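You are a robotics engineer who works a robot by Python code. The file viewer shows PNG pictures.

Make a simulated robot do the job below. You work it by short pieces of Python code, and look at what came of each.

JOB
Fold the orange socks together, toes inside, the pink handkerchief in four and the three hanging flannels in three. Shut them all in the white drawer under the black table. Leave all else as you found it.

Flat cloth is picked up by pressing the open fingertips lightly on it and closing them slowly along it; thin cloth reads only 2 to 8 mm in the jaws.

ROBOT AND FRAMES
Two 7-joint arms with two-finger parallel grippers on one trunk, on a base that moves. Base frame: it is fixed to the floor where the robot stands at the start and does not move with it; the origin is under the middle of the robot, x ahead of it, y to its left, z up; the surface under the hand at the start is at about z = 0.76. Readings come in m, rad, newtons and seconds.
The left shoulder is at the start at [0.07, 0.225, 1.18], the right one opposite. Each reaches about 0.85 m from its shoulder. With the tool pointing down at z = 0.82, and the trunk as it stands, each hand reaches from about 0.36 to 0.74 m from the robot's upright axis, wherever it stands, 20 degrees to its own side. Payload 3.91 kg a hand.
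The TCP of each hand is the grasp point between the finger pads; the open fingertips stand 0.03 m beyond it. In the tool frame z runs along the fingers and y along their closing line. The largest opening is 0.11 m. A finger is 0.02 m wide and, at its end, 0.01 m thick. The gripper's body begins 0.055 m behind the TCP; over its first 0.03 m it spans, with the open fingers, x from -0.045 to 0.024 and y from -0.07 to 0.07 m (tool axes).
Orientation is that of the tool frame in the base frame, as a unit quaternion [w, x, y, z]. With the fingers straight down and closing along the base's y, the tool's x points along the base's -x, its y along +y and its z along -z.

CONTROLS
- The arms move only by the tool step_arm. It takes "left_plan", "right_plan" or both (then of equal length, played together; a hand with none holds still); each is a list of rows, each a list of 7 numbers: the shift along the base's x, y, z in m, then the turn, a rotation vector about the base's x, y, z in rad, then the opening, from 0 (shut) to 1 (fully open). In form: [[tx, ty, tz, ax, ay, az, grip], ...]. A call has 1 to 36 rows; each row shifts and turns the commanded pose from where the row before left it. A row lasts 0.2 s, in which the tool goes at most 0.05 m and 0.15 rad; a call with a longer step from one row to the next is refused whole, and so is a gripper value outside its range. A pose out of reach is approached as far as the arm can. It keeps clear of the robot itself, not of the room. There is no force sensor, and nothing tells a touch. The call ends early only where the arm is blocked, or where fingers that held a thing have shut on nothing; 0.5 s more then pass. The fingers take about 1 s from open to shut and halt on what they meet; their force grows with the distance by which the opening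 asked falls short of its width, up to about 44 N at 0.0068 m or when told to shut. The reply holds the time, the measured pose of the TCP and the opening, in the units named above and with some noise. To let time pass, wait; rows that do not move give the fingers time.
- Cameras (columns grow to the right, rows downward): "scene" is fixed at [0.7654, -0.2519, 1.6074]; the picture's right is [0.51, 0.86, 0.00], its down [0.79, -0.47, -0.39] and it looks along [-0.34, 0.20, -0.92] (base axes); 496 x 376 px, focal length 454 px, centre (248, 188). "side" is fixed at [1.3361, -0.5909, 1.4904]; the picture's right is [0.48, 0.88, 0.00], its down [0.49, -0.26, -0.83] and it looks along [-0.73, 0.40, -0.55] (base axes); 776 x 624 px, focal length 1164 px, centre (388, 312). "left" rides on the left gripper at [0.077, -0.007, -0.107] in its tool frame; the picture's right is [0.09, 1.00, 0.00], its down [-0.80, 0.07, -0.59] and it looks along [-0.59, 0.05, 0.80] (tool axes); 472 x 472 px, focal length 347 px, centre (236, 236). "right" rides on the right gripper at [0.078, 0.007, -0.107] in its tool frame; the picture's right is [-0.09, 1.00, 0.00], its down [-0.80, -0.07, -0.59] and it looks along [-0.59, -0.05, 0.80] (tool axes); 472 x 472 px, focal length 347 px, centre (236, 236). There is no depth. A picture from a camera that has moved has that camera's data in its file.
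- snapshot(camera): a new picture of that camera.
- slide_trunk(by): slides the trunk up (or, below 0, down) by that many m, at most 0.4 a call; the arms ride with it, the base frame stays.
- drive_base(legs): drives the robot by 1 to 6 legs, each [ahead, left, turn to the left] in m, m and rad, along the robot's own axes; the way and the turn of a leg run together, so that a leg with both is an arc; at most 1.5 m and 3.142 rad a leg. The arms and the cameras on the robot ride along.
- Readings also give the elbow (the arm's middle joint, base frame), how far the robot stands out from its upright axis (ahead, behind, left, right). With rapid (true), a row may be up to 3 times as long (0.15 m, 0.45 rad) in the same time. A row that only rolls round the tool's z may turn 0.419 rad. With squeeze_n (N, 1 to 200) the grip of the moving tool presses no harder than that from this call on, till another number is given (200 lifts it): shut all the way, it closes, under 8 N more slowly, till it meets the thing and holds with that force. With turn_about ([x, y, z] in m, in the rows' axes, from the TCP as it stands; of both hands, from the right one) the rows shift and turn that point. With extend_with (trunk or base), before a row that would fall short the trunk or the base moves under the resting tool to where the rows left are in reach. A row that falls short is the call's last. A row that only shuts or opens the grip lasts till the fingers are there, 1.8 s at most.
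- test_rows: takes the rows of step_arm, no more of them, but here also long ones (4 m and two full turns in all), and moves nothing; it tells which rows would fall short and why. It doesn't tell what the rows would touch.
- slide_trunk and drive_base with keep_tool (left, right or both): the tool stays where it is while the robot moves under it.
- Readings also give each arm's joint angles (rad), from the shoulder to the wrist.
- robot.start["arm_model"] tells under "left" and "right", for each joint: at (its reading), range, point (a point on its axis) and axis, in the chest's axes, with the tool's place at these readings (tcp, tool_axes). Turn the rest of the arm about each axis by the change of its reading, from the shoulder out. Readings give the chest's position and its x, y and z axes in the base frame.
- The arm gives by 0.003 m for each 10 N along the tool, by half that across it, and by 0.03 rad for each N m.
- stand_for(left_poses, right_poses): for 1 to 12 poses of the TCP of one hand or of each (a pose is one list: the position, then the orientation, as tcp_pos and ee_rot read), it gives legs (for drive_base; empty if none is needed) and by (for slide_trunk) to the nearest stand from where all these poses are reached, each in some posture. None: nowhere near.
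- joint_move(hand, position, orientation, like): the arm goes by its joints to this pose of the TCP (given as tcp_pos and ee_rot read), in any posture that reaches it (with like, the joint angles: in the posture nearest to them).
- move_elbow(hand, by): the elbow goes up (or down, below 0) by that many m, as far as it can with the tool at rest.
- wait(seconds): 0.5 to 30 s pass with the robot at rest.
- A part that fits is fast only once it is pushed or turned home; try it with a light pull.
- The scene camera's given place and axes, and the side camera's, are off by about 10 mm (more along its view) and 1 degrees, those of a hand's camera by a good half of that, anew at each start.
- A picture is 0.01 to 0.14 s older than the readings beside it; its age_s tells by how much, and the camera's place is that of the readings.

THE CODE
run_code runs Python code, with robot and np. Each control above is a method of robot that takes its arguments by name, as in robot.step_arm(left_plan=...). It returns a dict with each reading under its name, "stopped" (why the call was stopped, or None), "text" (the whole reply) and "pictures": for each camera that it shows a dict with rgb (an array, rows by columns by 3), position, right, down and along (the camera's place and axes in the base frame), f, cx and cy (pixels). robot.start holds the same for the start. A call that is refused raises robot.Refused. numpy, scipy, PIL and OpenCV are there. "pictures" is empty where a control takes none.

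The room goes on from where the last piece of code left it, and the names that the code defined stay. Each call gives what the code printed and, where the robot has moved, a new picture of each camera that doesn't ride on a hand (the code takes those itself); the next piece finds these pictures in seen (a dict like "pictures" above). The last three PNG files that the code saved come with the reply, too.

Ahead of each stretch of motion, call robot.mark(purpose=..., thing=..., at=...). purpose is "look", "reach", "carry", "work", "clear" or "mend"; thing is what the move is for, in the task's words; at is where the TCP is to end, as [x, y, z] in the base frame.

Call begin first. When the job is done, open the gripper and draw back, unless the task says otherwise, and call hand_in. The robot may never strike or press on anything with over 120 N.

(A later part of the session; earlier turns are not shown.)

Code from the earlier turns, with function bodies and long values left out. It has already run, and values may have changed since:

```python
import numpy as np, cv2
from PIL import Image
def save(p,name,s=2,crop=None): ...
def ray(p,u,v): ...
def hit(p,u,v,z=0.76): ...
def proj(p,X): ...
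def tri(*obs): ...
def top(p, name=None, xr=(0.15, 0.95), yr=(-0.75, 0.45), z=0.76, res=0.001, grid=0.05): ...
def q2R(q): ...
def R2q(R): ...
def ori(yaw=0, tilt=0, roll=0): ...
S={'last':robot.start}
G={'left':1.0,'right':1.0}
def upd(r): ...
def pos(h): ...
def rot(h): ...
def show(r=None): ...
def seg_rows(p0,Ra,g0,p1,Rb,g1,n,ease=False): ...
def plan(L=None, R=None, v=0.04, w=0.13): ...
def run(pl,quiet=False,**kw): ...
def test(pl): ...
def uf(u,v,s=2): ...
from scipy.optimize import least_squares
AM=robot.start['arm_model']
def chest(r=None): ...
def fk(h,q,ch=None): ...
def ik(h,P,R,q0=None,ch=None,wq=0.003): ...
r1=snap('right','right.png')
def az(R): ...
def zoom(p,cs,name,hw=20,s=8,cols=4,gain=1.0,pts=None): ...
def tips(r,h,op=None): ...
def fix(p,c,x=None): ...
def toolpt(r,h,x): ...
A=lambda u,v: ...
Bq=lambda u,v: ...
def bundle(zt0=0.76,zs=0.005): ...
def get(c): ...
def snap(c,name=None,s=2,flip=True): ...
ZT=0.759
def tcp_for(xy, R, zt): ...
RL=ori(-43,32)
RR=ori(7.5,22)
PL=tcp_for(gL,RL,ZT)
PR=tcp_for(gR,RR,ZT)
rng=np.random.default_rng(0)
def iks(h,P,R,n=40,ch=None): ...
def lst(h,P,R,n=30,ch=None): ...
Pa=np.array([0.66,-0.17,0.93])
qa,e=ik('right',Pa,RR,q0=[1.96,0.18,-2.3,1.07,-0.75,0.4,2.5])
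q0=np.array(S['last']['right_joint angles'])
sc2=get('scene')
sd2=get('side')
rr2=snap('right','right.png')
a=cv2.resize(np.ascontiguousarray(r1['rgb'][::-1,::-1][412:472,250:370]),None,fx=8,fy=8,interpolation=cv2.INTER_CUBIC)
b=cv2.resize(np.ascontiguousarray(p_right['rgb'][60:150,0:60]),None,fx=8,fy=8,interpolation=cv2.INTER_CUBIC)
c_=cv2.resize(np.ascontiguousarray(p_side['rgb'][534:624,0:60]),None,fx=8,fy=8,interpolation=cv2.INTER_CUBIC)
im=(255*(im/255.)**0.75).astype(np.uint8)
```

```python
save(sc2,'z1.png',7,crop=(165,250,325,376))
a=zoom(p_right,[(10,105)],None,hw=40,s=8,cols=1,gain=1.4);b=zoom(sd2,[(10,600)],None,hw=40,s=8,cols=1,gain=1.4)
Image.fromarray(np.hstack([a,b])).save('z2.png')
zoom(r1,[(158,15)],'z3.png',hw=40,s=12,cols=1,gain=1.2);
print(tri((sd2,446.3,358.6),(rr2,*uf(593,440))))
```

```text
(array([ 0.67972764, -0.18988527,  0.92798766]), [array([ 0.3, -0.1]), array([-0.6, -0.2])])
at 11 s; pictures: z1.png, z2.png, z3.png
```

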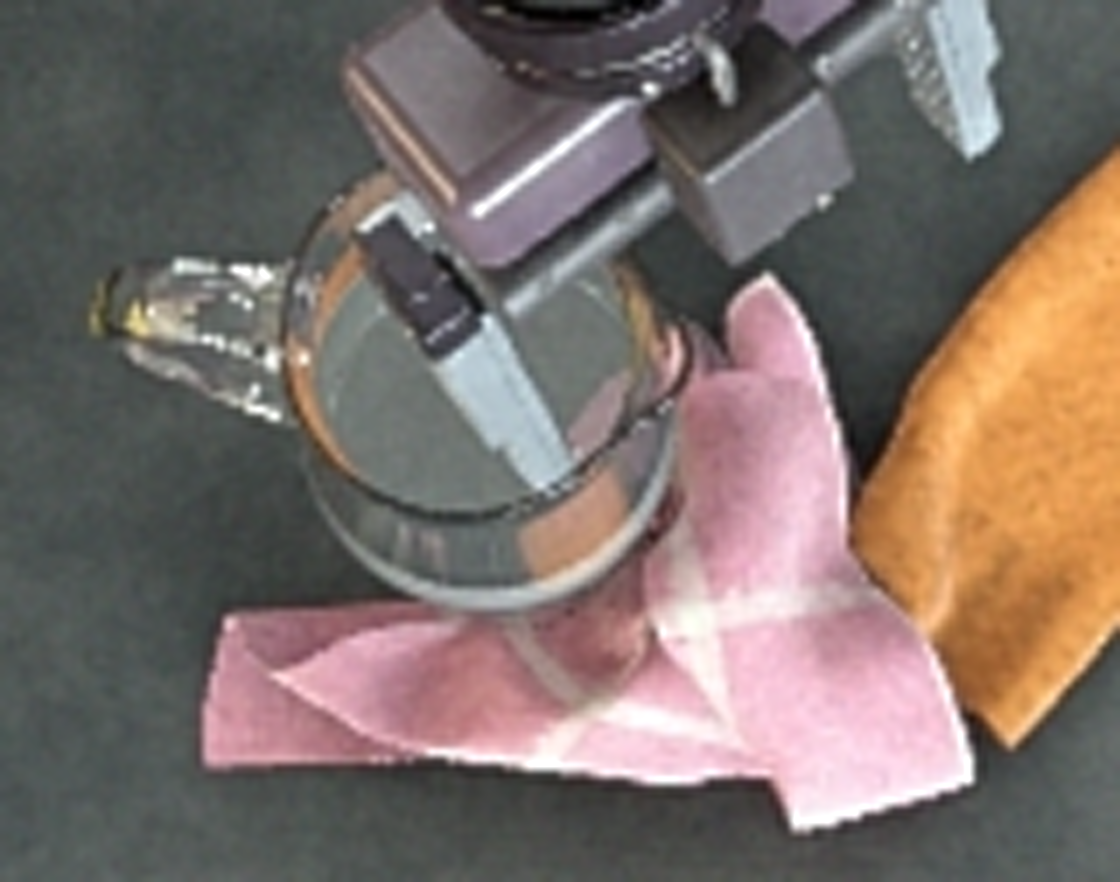

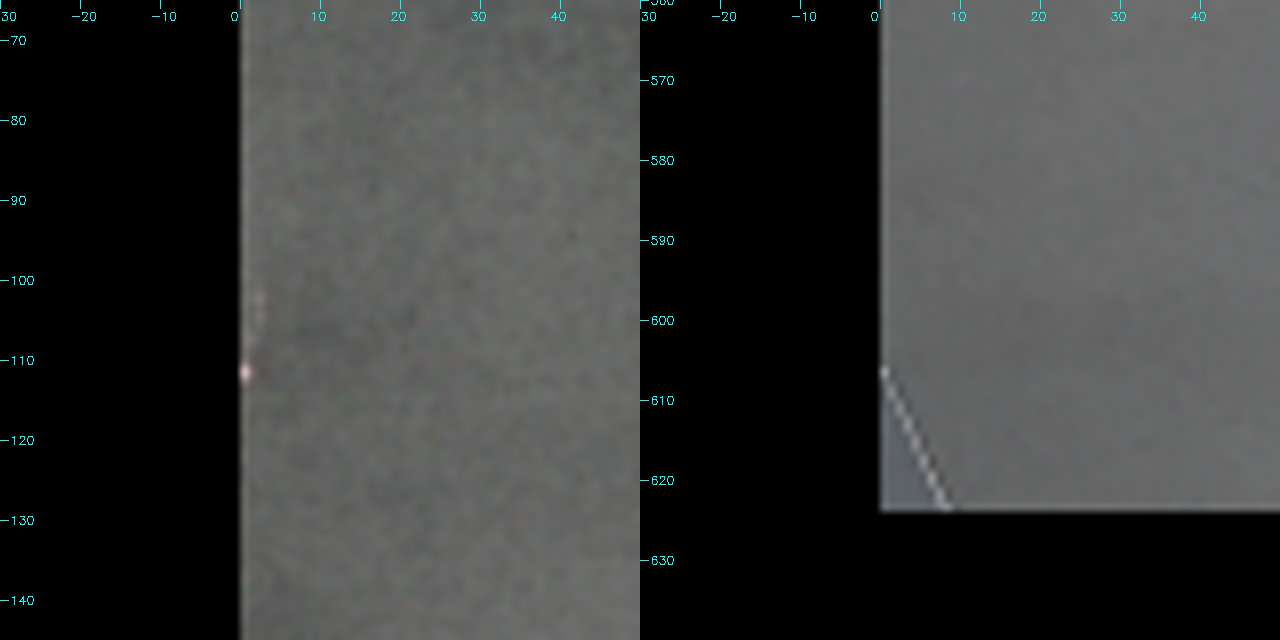

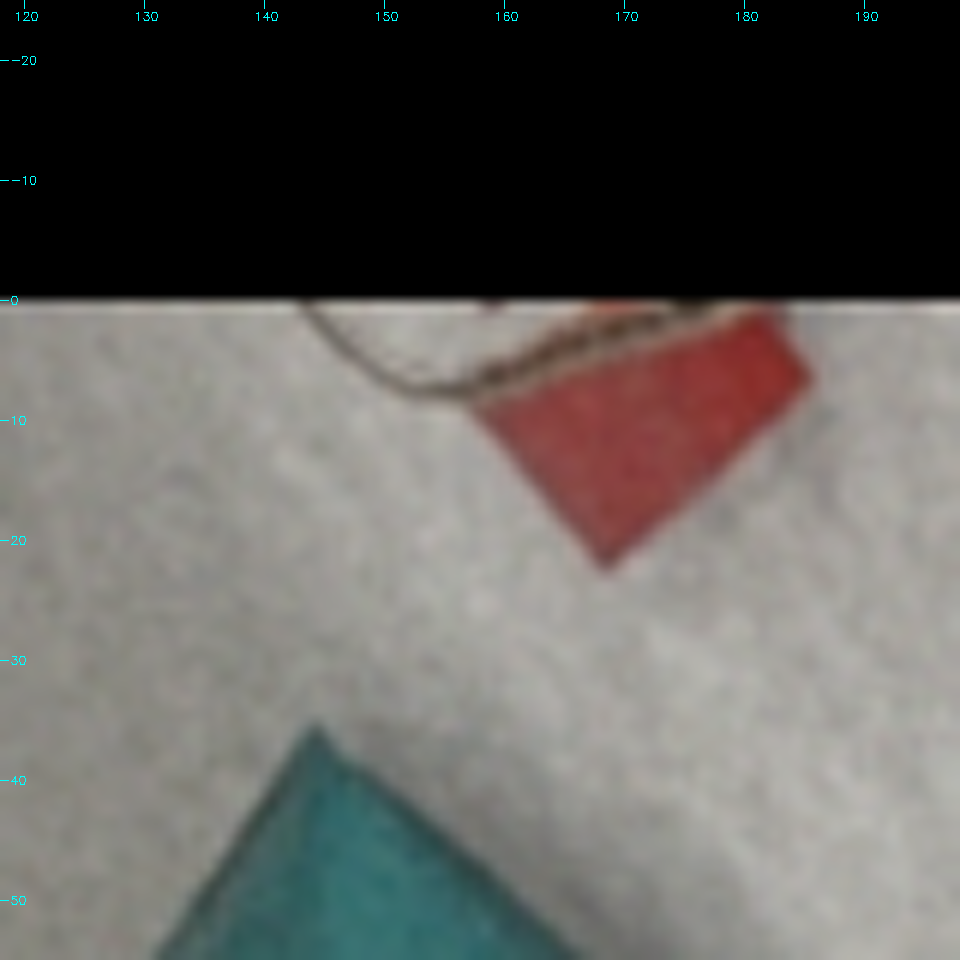

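```python
ZR=0.928
rim_sd=[(243,300),(250,335),(280,365),(330,385),(390,392),(450,387),(510,370),(560,350),(600,330),(617,310),(608,290),(575,262),(520,222),(470,205),(330,208),(275,235),(250,268)]
P1=np.array([hit(sd2,270+u/3.5,270+v/3.5,ZR)[:2] for u,v in rim_sd])
rim_rr=[(940,672),(860,668),(780,648),(700,612),(650,572),(615,515),(598,470),(593,440),(605,425),(640,417),(700,413),(760,412)]
P2=np.array([hit(rr2,*uf(u,v),ZR)[:2] for u,v in rim_rr])
rim_sc=[(285,360),(310,440),(370,500),(450,518),(520,508),(590,462),(650,405),(688,365),(672,325),(620,258),(380,178),(320,225),(292,290)]
P3=np.array([hit(sc2,165+u/7,250+v/7,ZR)[:2] for u,v in rim_sc])
r1f=fix(r1,'right');prf=fix(p_right,'right')
old=[(143.3,0),(146.5,3.8),(150,6.6),(153,7.8),(156,7.8),(160,6.6),(165,4.6),(170,2.8),(175,1.2),(178,0.3)]
P0=np.array([hit(r1f,u,v,ZR)[:2] for u,v in old]);print(P0.round(4))
def circ(P):
    A_=np.c_[2*P,np.ones(len(P))];s=np.linalg.lstsq(A_,(P**2).sum(1),rcond=None)[0];return s[:2],np.sqrt(s[2]+s[0]**2+s[1]**2)
cJ,rJ=circ(np.vstack([P1[[0,1,2,3,4,5,13,14,15,16]],P2[:3]]));print(cJ,rJ, circ(P3[[0,1,2,3,4,10,11,12]]))
tip=np.array([0.6797,-0.1899]);print('spout dir',np.degrees(np.arctan2(*(tip-cJ)[::-1])),np.linalg.norm(tip-cJ))
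im=np.full((700,1300,3),255,np.uint8)
for P,c0,off,col in [(P1,cJ,350,(255,0,0)),(P2,cJ,350,(0,150,0)),(P3,cJ,350,(0,0,255)),(P0,P0.mean(0),950,(0,0,0))]:
    for p in P: cv2.circle(im,(int(off-(p[1]-c0[1])*5000),int(350-(p[0]-c0[0])*5000)),4,col,-1)
Image.fromarray(im).save('z1.png')
for z in [0.77,0.79,0.81,0.83,0.86,0.9]: print(z,hit(prf,3,103,z).round(3))
# body width, handle
for nm,(u,v) in {'bodyL':(230,680),'bodyR':(604,680),'handle':(60,440)}.items():
    o_,d_=ray(sd2,270+u/3.5,270+v/3.5);t=((cJ-o_[:2])@d_[:2])/(d_[:2]@d_[:2]);X=o_+t*d_;print(nm,X.round(3),np.linalg.norm(X[:2]-cJ).round(4))
print('handle',tri((sd2,270+60/3.5,270+440/3.5),(sc2,165+92/7,250+315/7)))
```

```text
[[ 0.4032 -0.6789]
 [ 0.4071 -0.6789]
 [ 0.4107 -0.6776]
 [ 0.4131 -0.6755]
 [ 0.4149 -0.6723]
 [ 0.4165 -0.667 ]
 [ 0.4181 -0.6602]
 [ 0.4199 -0.6537]
 [ 0.4217 -0.6475]
 [ 0.4228 -0.6439]]
[ 0.6507214  -0.23195909] 0.038518975364258946 (array([ 0.65236299, -0.23195725]), np.float64(0.038282526483566025))
spout dir 55.433261731267855 0.051075692617644684
0.77 [ 0.406 -0.592  0.77 ]
0.79 [ 0.402 -0.579  0.79 ]
0.81 [ 0.398 -0.565  0.81 ]
0.83 [ 0.394 -0.552  0.83 ]
0.86 [ 0.387 -0.532  0.86 ]
0.9 [ 0.379 -0.506  0.9  ]
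bodyL [ 0.633 -0.272  0.81 ] 0.044
bodyR [ 0.677 -0.189  0.81 ] 0.0506
handle [ 0.62  -0.309  0.892] 0.0828
handle (array([ 0.59719778, -0.30085096,  0.87253471]), [array([-1. , -0.1]), array([ 0.6, -0. ])])
at 11 s; pictures: z1.png
```

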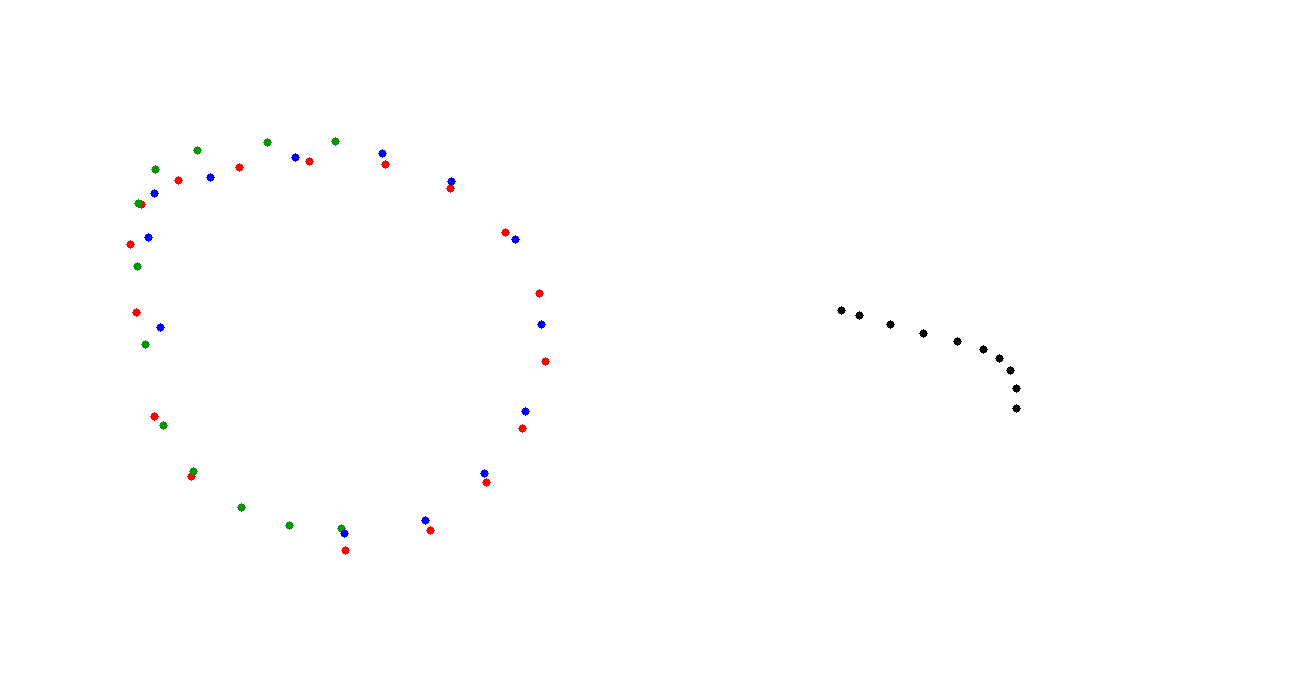

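```python
cJ=np.array([0.6515,-0.232]);J0=np.array([0.382,-0.635])
p=pos('right');zax=rot('right').apply([0,0,1])
W=[(p-0.05*zax,None,1),([*cJ,0.985],ori(53),1),([*cJ,0.905],None,1),([*cJ,0.95],None,1),([0.46,-0.52,0.95],ori(-54),1),([*J0,0.95],None,1),([*J0,0.905],None,1)]
pl=plan(R=W,v=0.05,w=0.15);test(pl)
q=np.array(S['last']['right_joint angles'])
for w in W:
    if w[1] is not None: Rr=w[1]
    elif w is W[0]: Rr=rot('right')
    q,e=ik('right',np.array(w[0]),Rr,q);print(q.round(2),round(e,4))
```

```text
27 rows: right hand would fall short: row 7, 21, 22, 23, 24, 25, 26 (row 7: joint 3, 5 at its end (1 is at the shoulder); short by 0.005 m and 0.052 rad; another posture of the arm reaches the last pose; with extend_with the robot looks for a place from which the rows are in reach)
[ 2.25  0.44 -2.25  1.4  -1.03  0.39  2.42] 0.0
[ 2.07  0.09 -2.55  0.65 -1.45  1.01  1.02] 0.0077
[ 1.95  0.17 -2.42  0.73 -1.33  0.82  1.15] 0.0001
[ 2.02  0.1  -2.55  0.66 -1.37  0.99  1.08] 0.0001
[ 2.45  1.07 -2.55  1.32 -1.45  0.41  2.61] 0.041
[ 2.37  1.21 -2.55  0.95 -1.45  0.34  2.17] 0.0856
[ 2.35  1.25 -2.55  1.01 -1.45  0.31  2.18] 0.0575
at 11 s; pictures: scene, side
```

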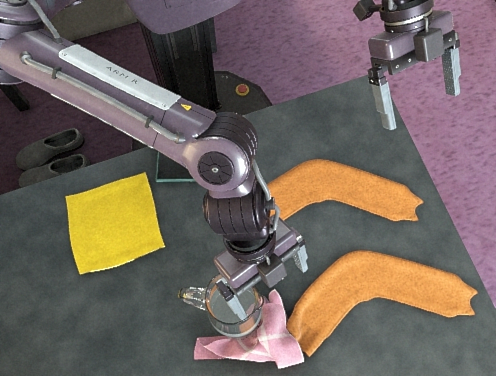

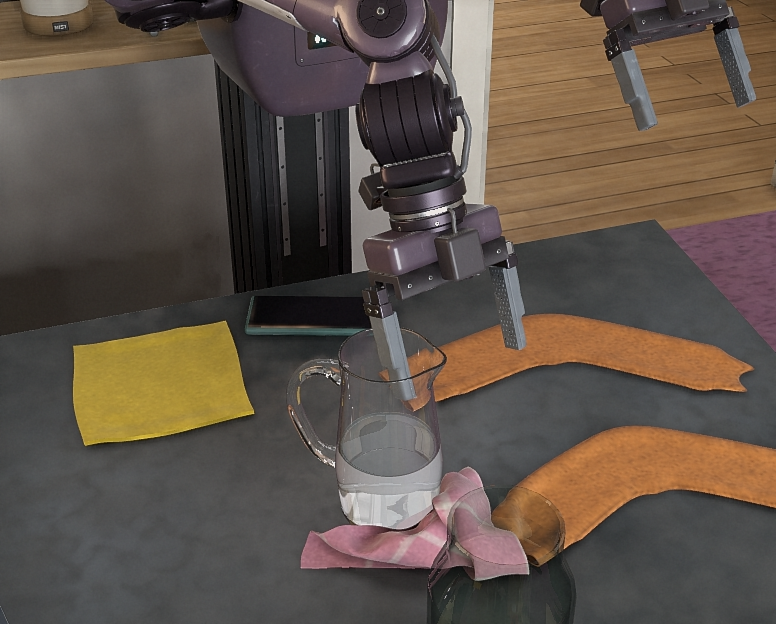

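```python
def track(h,W,dz=0,q=None,verbose=True,ch=None):
    c,C=ch or chest();chh=(c+[0,0,dz],C);q=np.array(S['last'][h+'_joint angles'] if q is None else q);rg=np.array(AM[h]['range'])
    mid=rg.mean(1);half=(rg[:,1]-rg[:,0])/2
    for P,Rr in W:
        q0=q.copy()
        def f(q):
            p,r,_=fk(h,q,chh);m=np.minimum(q-rg[:,0],rg[:,1]-q)
            return np.r_[p-P,0.3*(r*Rr.inv()).as_rotvec(),0.001*(q-q0),0.02*np.maximum(0,0.25-m)]
        s=least_squares(f,np.clip(q0,rg[:,0]+0.03,rg[:,1]-0.03),bounds=(rg[:,0]+0.02,rg[:,1]-0.02));q=s.x
        if verbose: print(np.round(P,3),q.round(2),'err',np.linalg.norm(s.fun[:6]).round(4),'m',np.minimum(q-rg[:,0],rg[:,1]-q).min().round(2))
    return q
for dz in [0.1,0.17,0.24]:
    print(dz);track('right',[([*cJ,0.985],ori(53)),([*cJ,0.905],ori(53)),([0.55,-0.38,0.94],ori(0)),([0.46,-0.52,0.94],ori(-54)),([*J0,0.94],ori(-54)),([*J0,0.905],ori(-54)),([*J0,0.985],ori(-54))],dz)
```

```text
0.1
[ 0.652 -0.232  0.985] [ 1.93  0.19 -2.39  0.77 -1.29  0.78  1.18] err 0.0004 m 0.17
[ 0.652 -0.232  0.905] [ 1.77  0.22 -2.32  0.76 -1.2   0.64  1.23] err 0.0 m 0.25
[ 0.55 -0.38  0.94] [ 2.06  0.8  -2.34  1.34 -1.25  0.42  2.04] err 0.0001 m 0.21
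[ 0.46 -0.52  0.94] [ 2.21  1.2  -2.39  1.37 -1.41  0.25  2.61] err 0.0003 m 0.06
[ 0.382 -0.635  0.94 ] [ 2.35  1.36 -2.55  1.12 -1.45  0.23  2.21] err 0.0157 m 0.02
[ 0.382 -0.635  0.905] [ 2.19  1.44 -2.36  1.16 -1.45  0.14  2.22] err 0.0004 m 0.02
[ 0.382 -0.635  0.985] [ 2.34  1.28 -2.55  1.04 -1.45  0.29  2.19] err 0.0447 m 0.02
0.17
[ 0.652 -0.232  0.985] [ 1.79  0.22 -2.32  0.76 -1.21  0.65  1.22] err 0.0 m 0.25
[ 0.652 -0.232  0.905] [ 1.62  0.19 -2.32  0.66 -1.1   0.6   1.24] err 0.0 m 0.25
[ 0.55 -0.38  0.94] [ 1.82  0.83 -2.18  1.28 -1.21  0.28  2.02] err 0.0 m 0.25
[ 0.46 -0.52  0.94] [ 1.99  1.21 -2.33  1.35 -1.25  0.22  2.64] err 0.0 m 0.22
[ 0.382 -0.635  0.94 ] [ 2.06  1.43 -2.34  1.16 -1.34  0.17  2.24] err 0.0002 m 0.13
[ 0.382 -0.635  0.905] [ 1.91  1.4  -2.32  1.15 -1.22  0.22  2.27] err 0.0 m 0.25
[ 0.382 -0.635  0.985] [ 2.33  1.42 -2.5   1.17 -1.45  0.17  2.22] err 0.0017 m 0.02
0.24
[ 0.652 -0.232  0.985] [ 1.65  0.2  -2.32  0.68 -1.11  0.6   1.24] err 0.0 m 0.25
[ 0.652 -0.232  0.905] [ 1.38  0.04 -2.34  0.28 -1.07  0.66  1.14] err 0.0004 m 0.22
[ 0.55 -0.38  0.94] [ 1.61  0.8  -2.09  1.18 -1.12  0.21  1.99] err 0.0 m 0.35
[ 0.46 -0.52  0.94] [ 1.59  1.2  -2.03  1.26 -1.16  0.14  2.6 ] err 0.0 m 0.31
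[ 0.382 -0.635  0.94 ] [ 1.61  1.38 -2.08  1.1  -1.14  0.22  2.28] err 0.0 m 0.32
[ 0.382 -0.635  0.905] [ 1.5   1.33 -2.1   1.05 -1.02  0.27  2.32] err 0.0 m 0.44
[ 0.382 -0.635  0.985] [ 1.95  1.41 -2.32  1.15 -1.25  0.2   2.26] err 0.0001 m 0.21
at 11 s; pictures: none, as the robot has not moved
```

```python
robot.mark(purpose='mend',thing='glass jug',at=[float(cJ[0]),float(cJ[1]),0.905])
p=pos('right');zax=rot('right').apply([0,0,1])
run(plan(R=[(p-0.055*zax,None,1,0.02)]))
upd(robot.slide_trunk(by=0.2,keep_tool='right'));show()
pl=plan(R=[([*cJ,0.975],ori(53),1)],w=0.14);r=test(pl)
if 'every row' in r['text']: run(pl)
rr3=snap('right','right.png')
```

```text
left [0.5487 0.1523 1.0504] yaw/tilt/roll [-0.  40.  -0.2] open 0.1098 J [ 2.4   0.7  -1.95  1.96 -1.26 -0.02  2.81] elb [0.237, 0.405, 1.253]
right [ 0.6393 -0.1725  0.9812] yaw/tilt/roll [ 7.6 22.   0.2] open 0.1098 J [ 2.24  0.47 -2.17  1.41 -1.1   0.35  2.4 ] elb [0.293, -0.346, 1.241]
base [-0.001, 0.0024, 0.006] chest z 1.0798 t 11.7 stopped None
left [0.549  0.1518 1.2495] yaw/tilt/roll [-0.2 40.  -0. ] open 0.1098 J [ 2.4   0.7  -1.95  1.97 -1.26 -0.02  2.81] elb [0.237, 0.405, 1.454]
right [ 0.6403 -0.1731  0.9799] yaw/tilt/roll [ 7.6 22.   0.2] open 0.1098 J [ 1.89  0.47 -2.28  1.43 -0.79  0.06  2.45] elb [0.3351, -0.347, 1.353]
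base [-0.001, 0.0024, 0.006] chest z 1.2803 t 15.2 stopped None
7 rows: every row is in reach
left [0.5491 0.1522 1.2499] yaw/tilt/roll [-0.  40.  -0.2] open 0.1098 J [ 2.41  0.7  -1.95  1.97 -1.26 -0.02  2.81] elb [0.237, 0.405, 1.454]
right [ 0.6517 -0.2317  0.9762] yaw/tilt/roll [52.9 -0.2 -0.2] open 0.1098 J [ 1.73  0.25 -2.26  0.78 -1.18  0.56  1.24] elb [0.363, -0.284, 1.313]
base [-0.001, 0.0024, 0.006] chest z 1.2795 t 17.7 stopped None
at 18 s; pictures: scene, side, right.png
```

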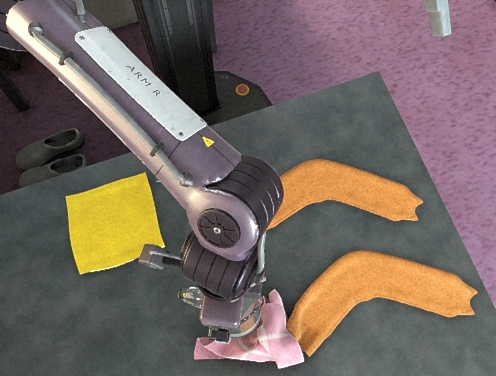

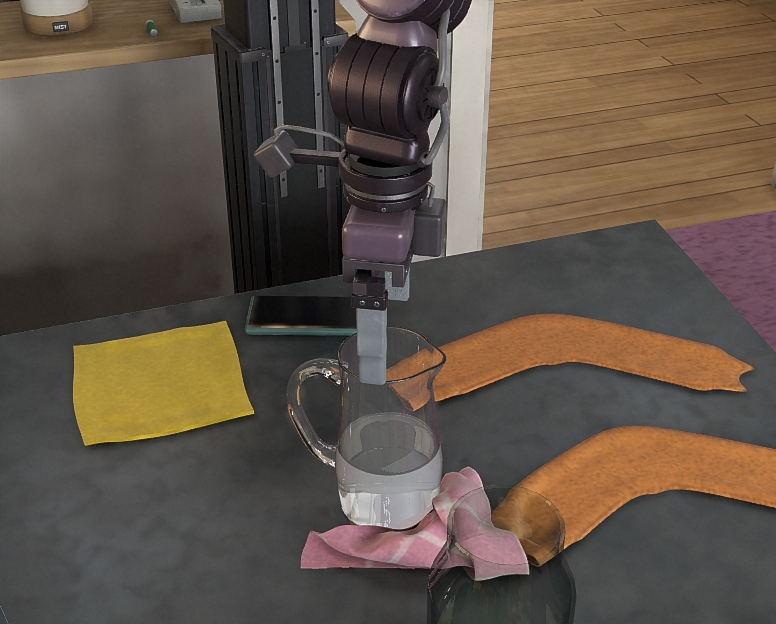

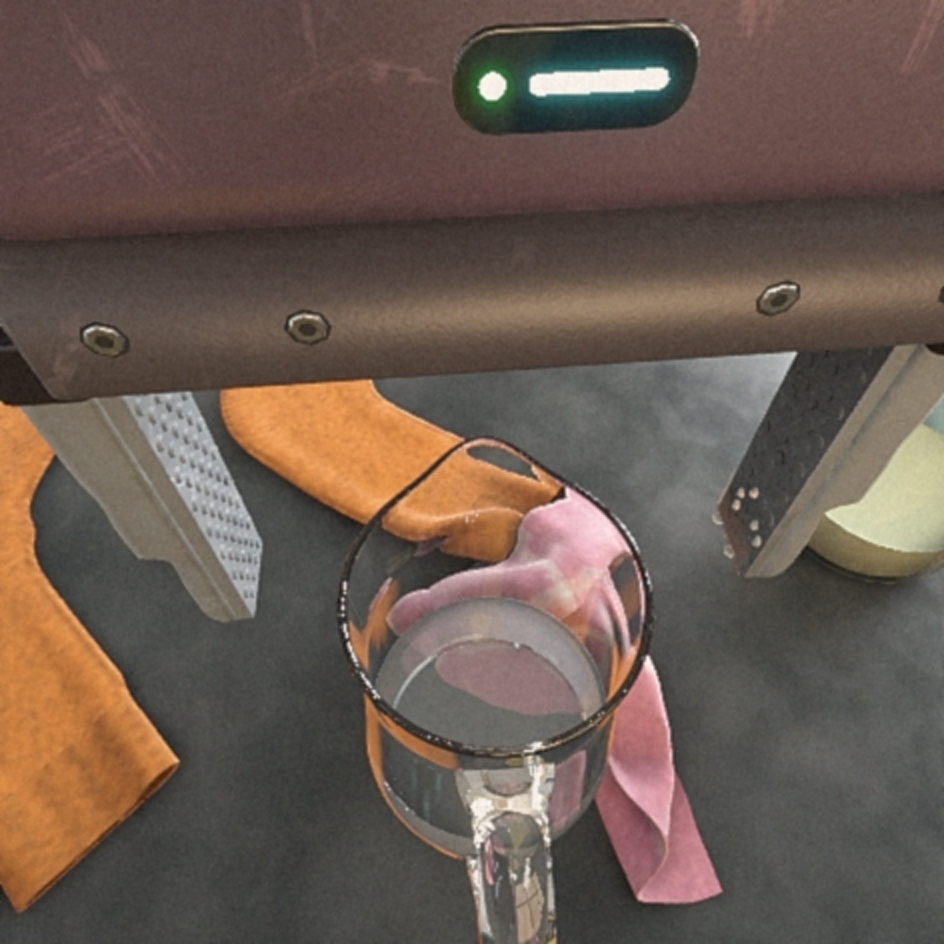

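```python
pts=np.array([hit(rr3,*uf(u,v),ZR)[:2] for u,v in [(343,615),(352,665),(400,725),(500,753),(590,725),(640,665),(652,600)]])
cJ,rJ=circ(pts);tp=hit(rr3,*uf(482,440),ZR)[:2];print(cJ,rJ,np.degrees(np.arctan2(*(tp-cJ)[::-1])))
assert np.linalg.norm(cJ-[0.6515,-0.232])<0.006
run(plan(R=[([*cJ,0.905],None,1,0.025)]))
run({'right_plan':[[0,0,0,0,0,0,0.0]]},squeeze_n=30)
run(plan(R=[([*cJ,0.95],None,0,0.012)]))
rr4=snap('right','right.png')
```

```text
[ 0.65157343 -0.23185655] 0.03876045613182179 51.40436575275431
left [0.5489 0.1521 1.2499] yaw/tilt/roll [-0.2 40.  -0.2] open 0.1098 J [ 2.41  0.7  -1.95  1.97 -1.26 -0.02  2.81] elb [0.237, 0.405, 1.454]
right [ 0.6513 -0.232   0.9043] yaw/tilt/roll [52.9 -0.3 -0. ] open 0.1098 J [ 1.54  0.19 -2.23  0.61 -1.13  0.51  1.19] elb [0.367, -0.267, 1.2599]
base [-0.001, 0.0024, 0.006] chest z 1.28 t 18.8 stopped None
left [0.5491 0.1521 1.2499] yaw/tilt/roll [-0.  40.  -0.2] open 0.1098 J [ 2.41  0.7  -1.95  1.97 -1.26 -0.02  2.81] elb [0.237, 0.405, 1.454]
right [ 0.6514 -0.2318  0.9052] yaw/tilt/roll [53.   0.1 -0.4] open 0.0817 J [ 1.55  0.21 -2.22  0.64 -1.12  0.48  1.2 ] elb [0.366, -0.272, 1.262]
base [-0.001, 0.0024, 0.006] chest z 1.28 t 20.3 stopped None
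left [0.5496 0.1517 1.2499] yaw/tilt/roll [-0.  40.  -0.2] open 0.1098 J [ 2.41  0.7  -1.95  1.97 -1.26 -0.02  2.82] elb [0.236, 0.405, 1.454]
right [ 0.6516 -0.2321  0.9494] yaw/tilt/roll [53.1  0.1 -0.3] open 0.0817 J [ 1.65  0.26 -2.17  0.73 -1.2   0.47  1.19] elb [0.364, -0.285, 1.291]
base [-0.001, 0.0024, 0.006] chest z 1.2799 t 21.5 stopped None
at 22 s; pictures: scene, side, right.png
```

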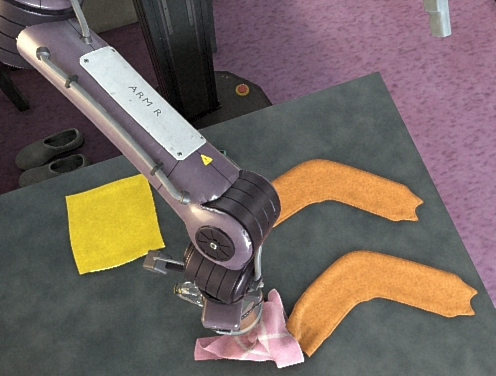

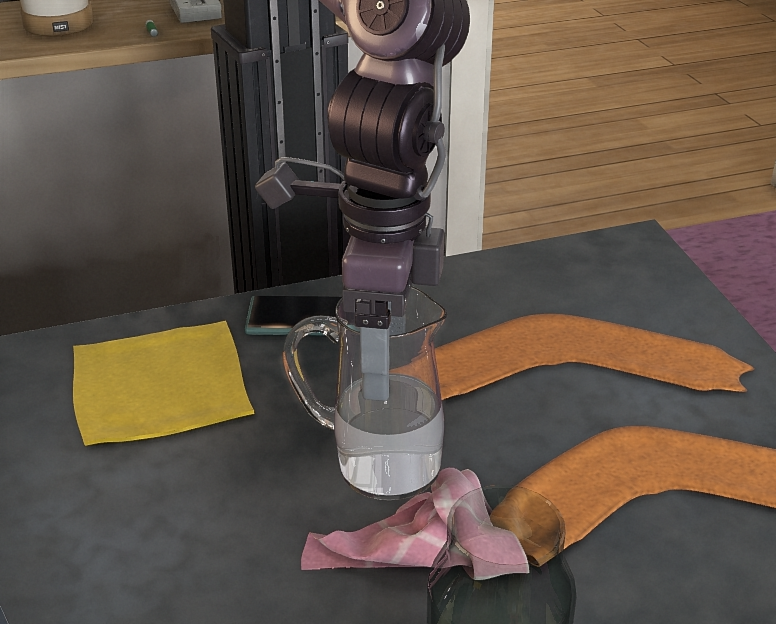

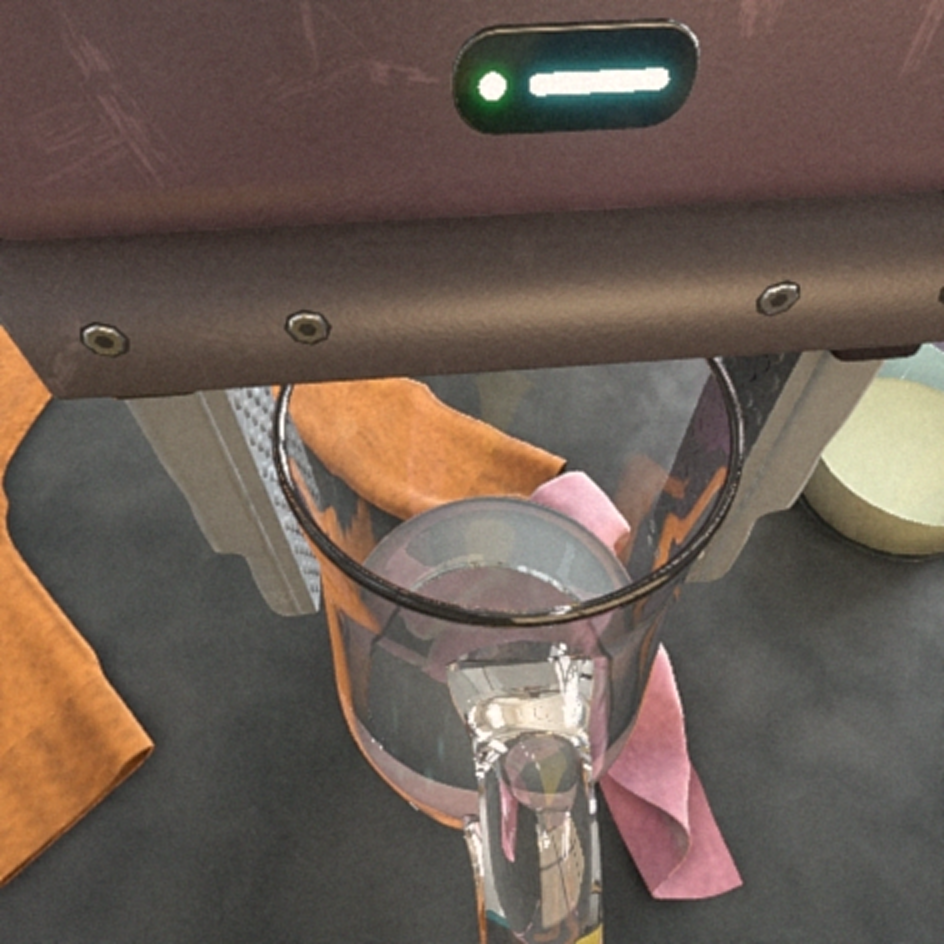

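```python
def eased(h,P,R=None,g=None,n=10):
    R=R if R is not None else rot(h);g=G[h] if g is None else g
    return {h+'_plan':[[float(x) for x in r] for r in seg_rows(pos(h),rot(h),G[h],np.array(P,float),R,g,n,ease=True)]}
robot.mark(purpose='mend',thing='glass jug',at=[0.382,-0.635,0.905])
pl=eased('right',[0.435,-0.555,0.945],ori(-52.5),n=20);r=test(pl)
if 'every row' in r['text']: run(pl)
rr5=snap('right','right.png')
```

```text
20 rows: every row is in reach
left [0.5493 0.1504 1.2502] yaw/tilt/roll [-0.2 40.  -0. ] open 0.1098 J [ 2.4   0.71 -1.95  1.97 -1.26 -0.02  2.81] elb [0.237, 0.406, 1.454]
right [ 0.4335 -0.5549  0.9451] yaw/tilt/roll [-52.6  -0.2   0.2] open 0.0817 J [ 1.67  1.36 -1.93  1.32 -1.31  0.09  2.46] elb [0.153, -0.514, 1.282]
base [-0.001, 0.0024, 0.006] chest z 1.2808 t 26.7 stopped None
at 27 s; pictures: scene, side, right.png
```

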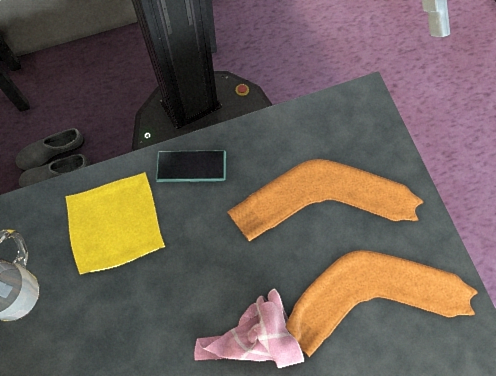

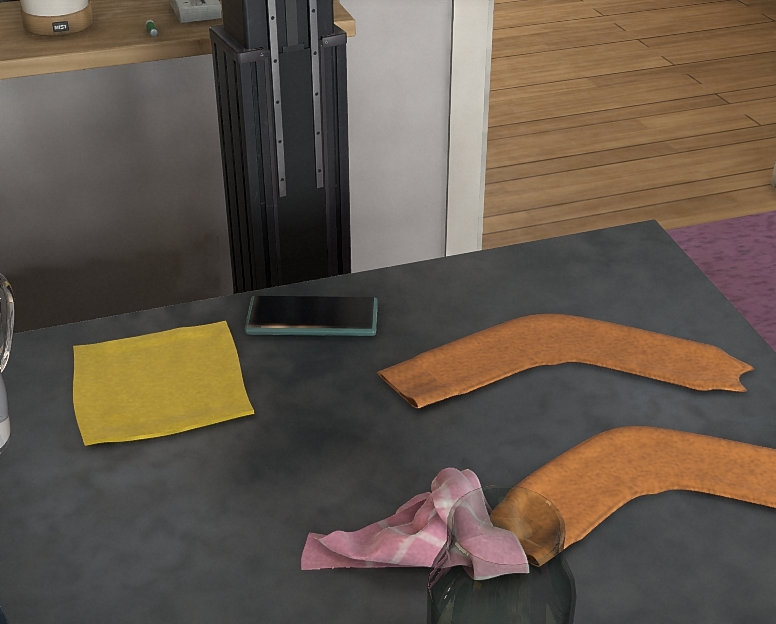

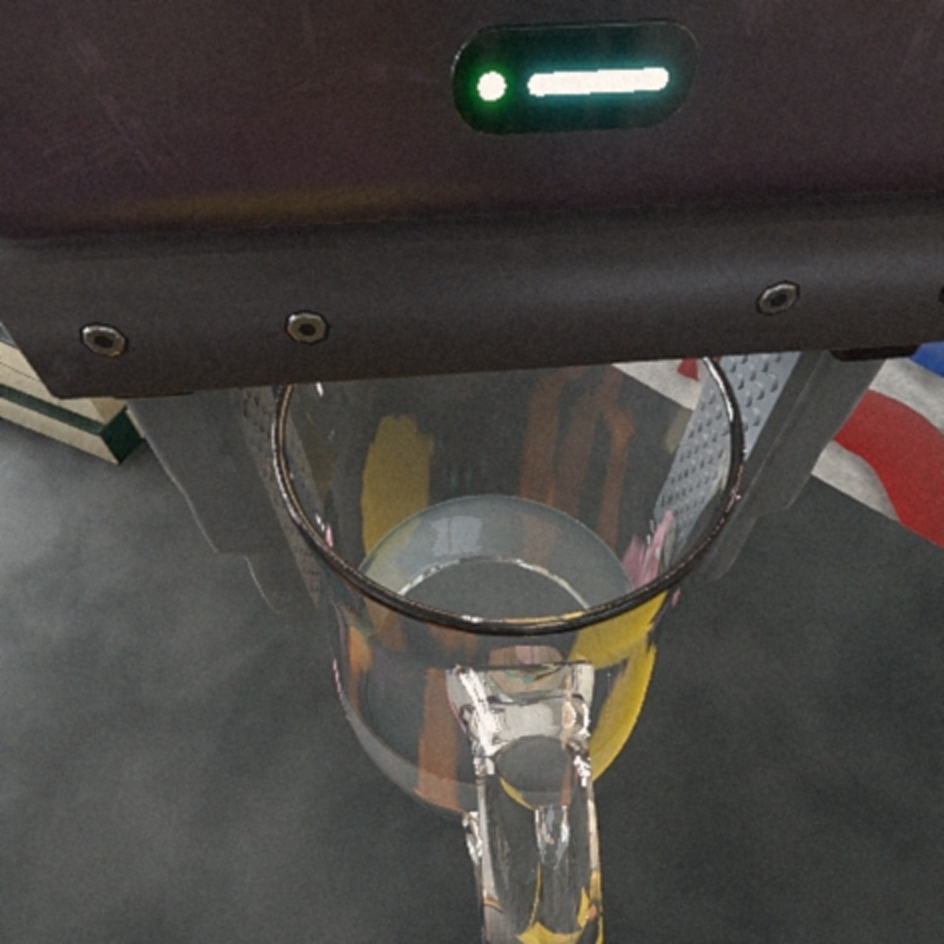

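```python
run(plan(R=[([0.392,-0.620,0.935],None,0,0.018),([*J0,0.918],None,0,0.01),([*J0,0.9045],None,0,0.004)]))
run({'right_plan':[[0,0,0,0,0,0,1.0]]},squeeze_n=200,quiet=True)
robot.mark(purpose='clear',thing='glass jug',at=[0.382,-0.635,0.99])
run(plan(R=[([*J0,0.995],None,1,0.03)]))
rr6=snap('right','right.png')
```

```text
left [0.549  0.1505 1.2505] yaw/tilt/roll [-0.2 40.  -0. ] open 0.1098 J [ 2.4   0.71 -1.95  1.97 -1.26 -0.02  2.81] elb [0.237, 0.406, 1.453]
right [ 0.3827 -0.635   0.9056] yaw/tilt/roll [-52.6  -0.2   0.2] open 0.0817 J [ 1.55  1.42 -1.96  1.13 -1.19  0.17  2.24] elb [0.134, -0.519, 1.272]
base [-0.001, 0.0024, 0.006] chest z 1.2808 t 29.5 stopped None
left [0.5488 0.151  1.2504] yaw/tilt/roll [-0.2 40.  -0. ] open 0.1098 J [ 2.4   0.7  -1.95  1.96 -1.26 -0.02  2.81] elb [0.237, 0.405, 1.453]
right [ 0.3825 -0.6353  0.9953] yaw/tilt/roll [-52.6  -0.2   0.2] open 0.1094 J [ 1.96  1.48 -2.08  1.18 -1.47  0.09  2.18] elb [0.116, -0.522, 1.289]
base [-0.001, 0.0024, 0.006] chest z 1.2798 t 32.0 stopped None
at 32 s; pictures: scene, side, right.png
```

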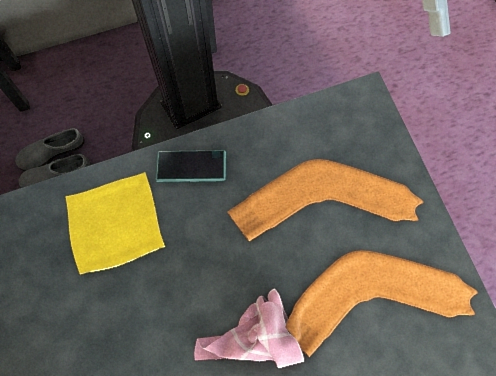

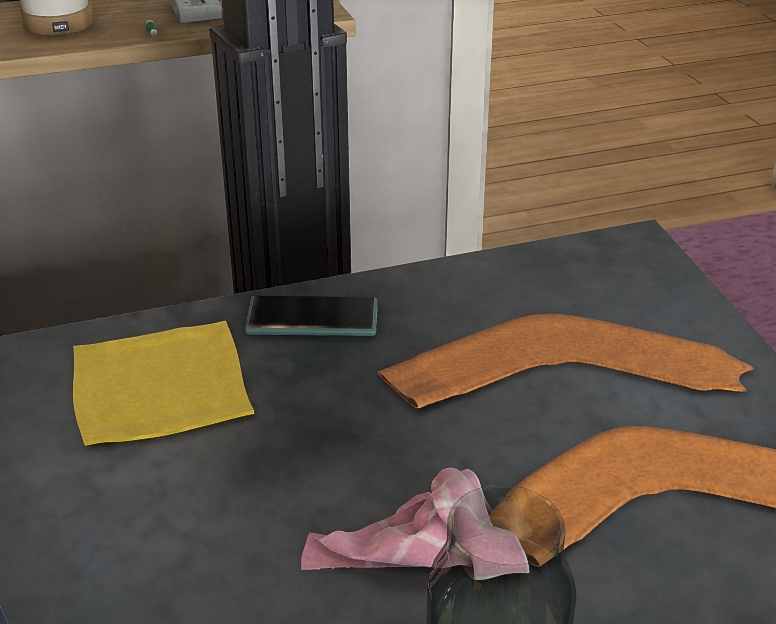

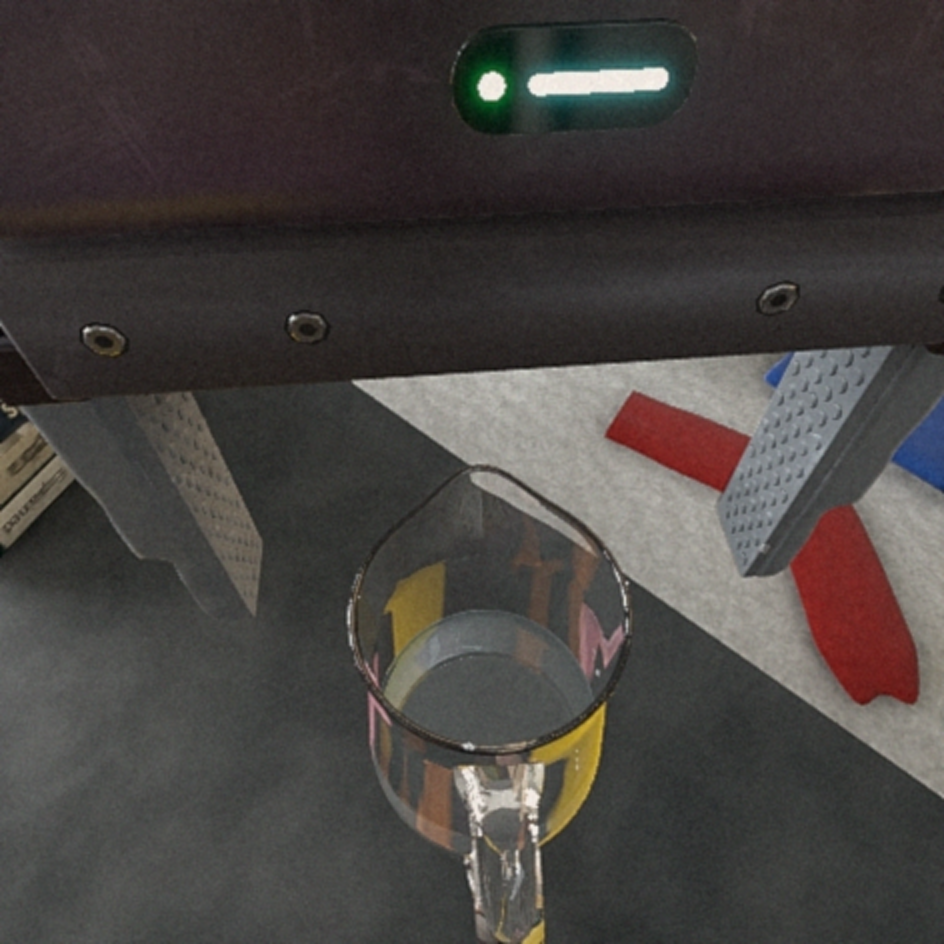

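```python
print('spout now',hit(rr6,*uf(482,466),ZR).round(4),'was about (0.412,-0.6765)')
def views(xr=(0.3,0.92),yr=(-0.45,0.33),z=0.765,res=0.0007):
    top(get('scene'),'t1.png',xr=xr,yr=yr,z=z,res=res);top(get('side'),'t2.png',xr=xr,yr=yr,z=z,res=res)
views()
```

```text
spout now [ 0.4142 -0.6792  0.928 ] was about (0.412,-0.6765)
at 32 s; pictures: t1.png, t2.png
```

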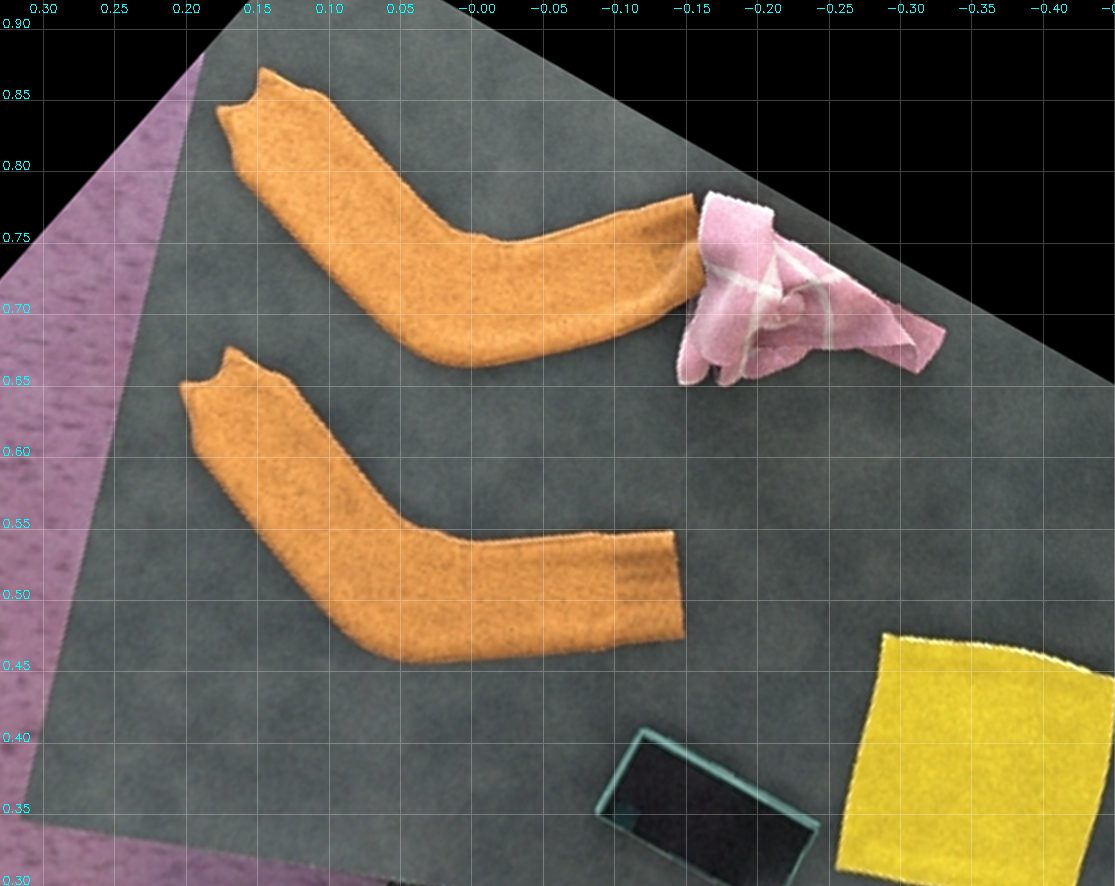

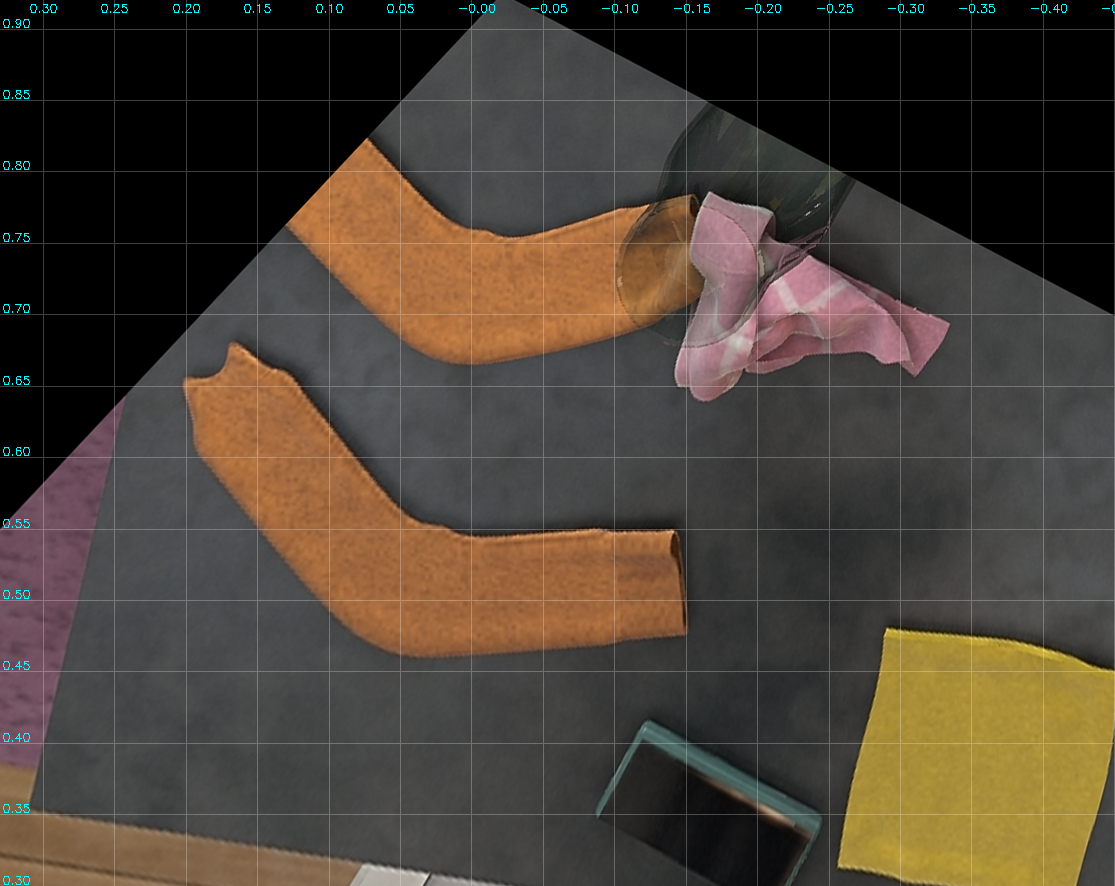

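```python
RR=ori(13,22);gR=np.array([0.731,-0.110]);PR=tcp_for(gR,RR,ZT)
track('left',[(np.array([0.70,0.09,1.06]),RL)]);track('right',[(np.array([0.55,-0.35,1.03]),ori(-20,10)),(np.array([0.68,-0.13,1.06]),RR)])
pl=plan(L=[([0.70,0.09,1.07],RL,0.4)],R=[([0.68,-0.13,1.07],RR,0.4)],v=0.045);r=test(pl)
assert 'every row' in r['text']
robot.mark(purpose='reach',thing='far orange sock',at=[float(x) for x in PR])
run(pl,quiet=True)
upd(robot.slide_trunk(by=-0.19));show()
test(plan(L=[(PL+[-0.005,0,0.025],RL,0.4),(PL,RL,0.4)],R=[(PR+[-0.005,0,0.025],RR,0.4),(PR,RR,0.4)]))
l2=snap('left','left.png');r2=snap('right','right.png')
```

```text
[0.7  0.09 1.06] [ 1.89  0.36 -2.22  1.17 -0.59  0.38  1.89] err 0.0 m 0.35
[ 0.55 -0.35  1.03] [ 2.    0.91 -2.17  1.56 -1.22  0.12  2.54] err 0.0 m 0.25
[ 0.68 -0.13  1.06] [ 1.9   0.33 -2.11  1.17 -0.97  0.21  2.27] err 0.0 m 0.45
14 rows: every row is in reach
left [0.7003 0.0901 0.8797] yaw/tilt/roll [-42.8  32.    0.2] open 0.0441 J [ 1.89  0.39 -2.14  1.2  -0.67  0.34  1.84] elb [0.342, 0.325, 1.17]
right [ 0.6799 -0.128   0.8808] yaw/tilt/roll [12.7 22.  -0.2] open 0.0441 J [ 1.86  0.37 -1.97  1.18 -1.08  0.13  2.22] elb [0.347, -0.316, 1.165]
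base [-0.001, 0.0024, 0.006] chest z 1.0898 t 39.0 stopped None
4 rows: every row is in reach
at 39 s; pictures: scene, side, left.png, right.png
```

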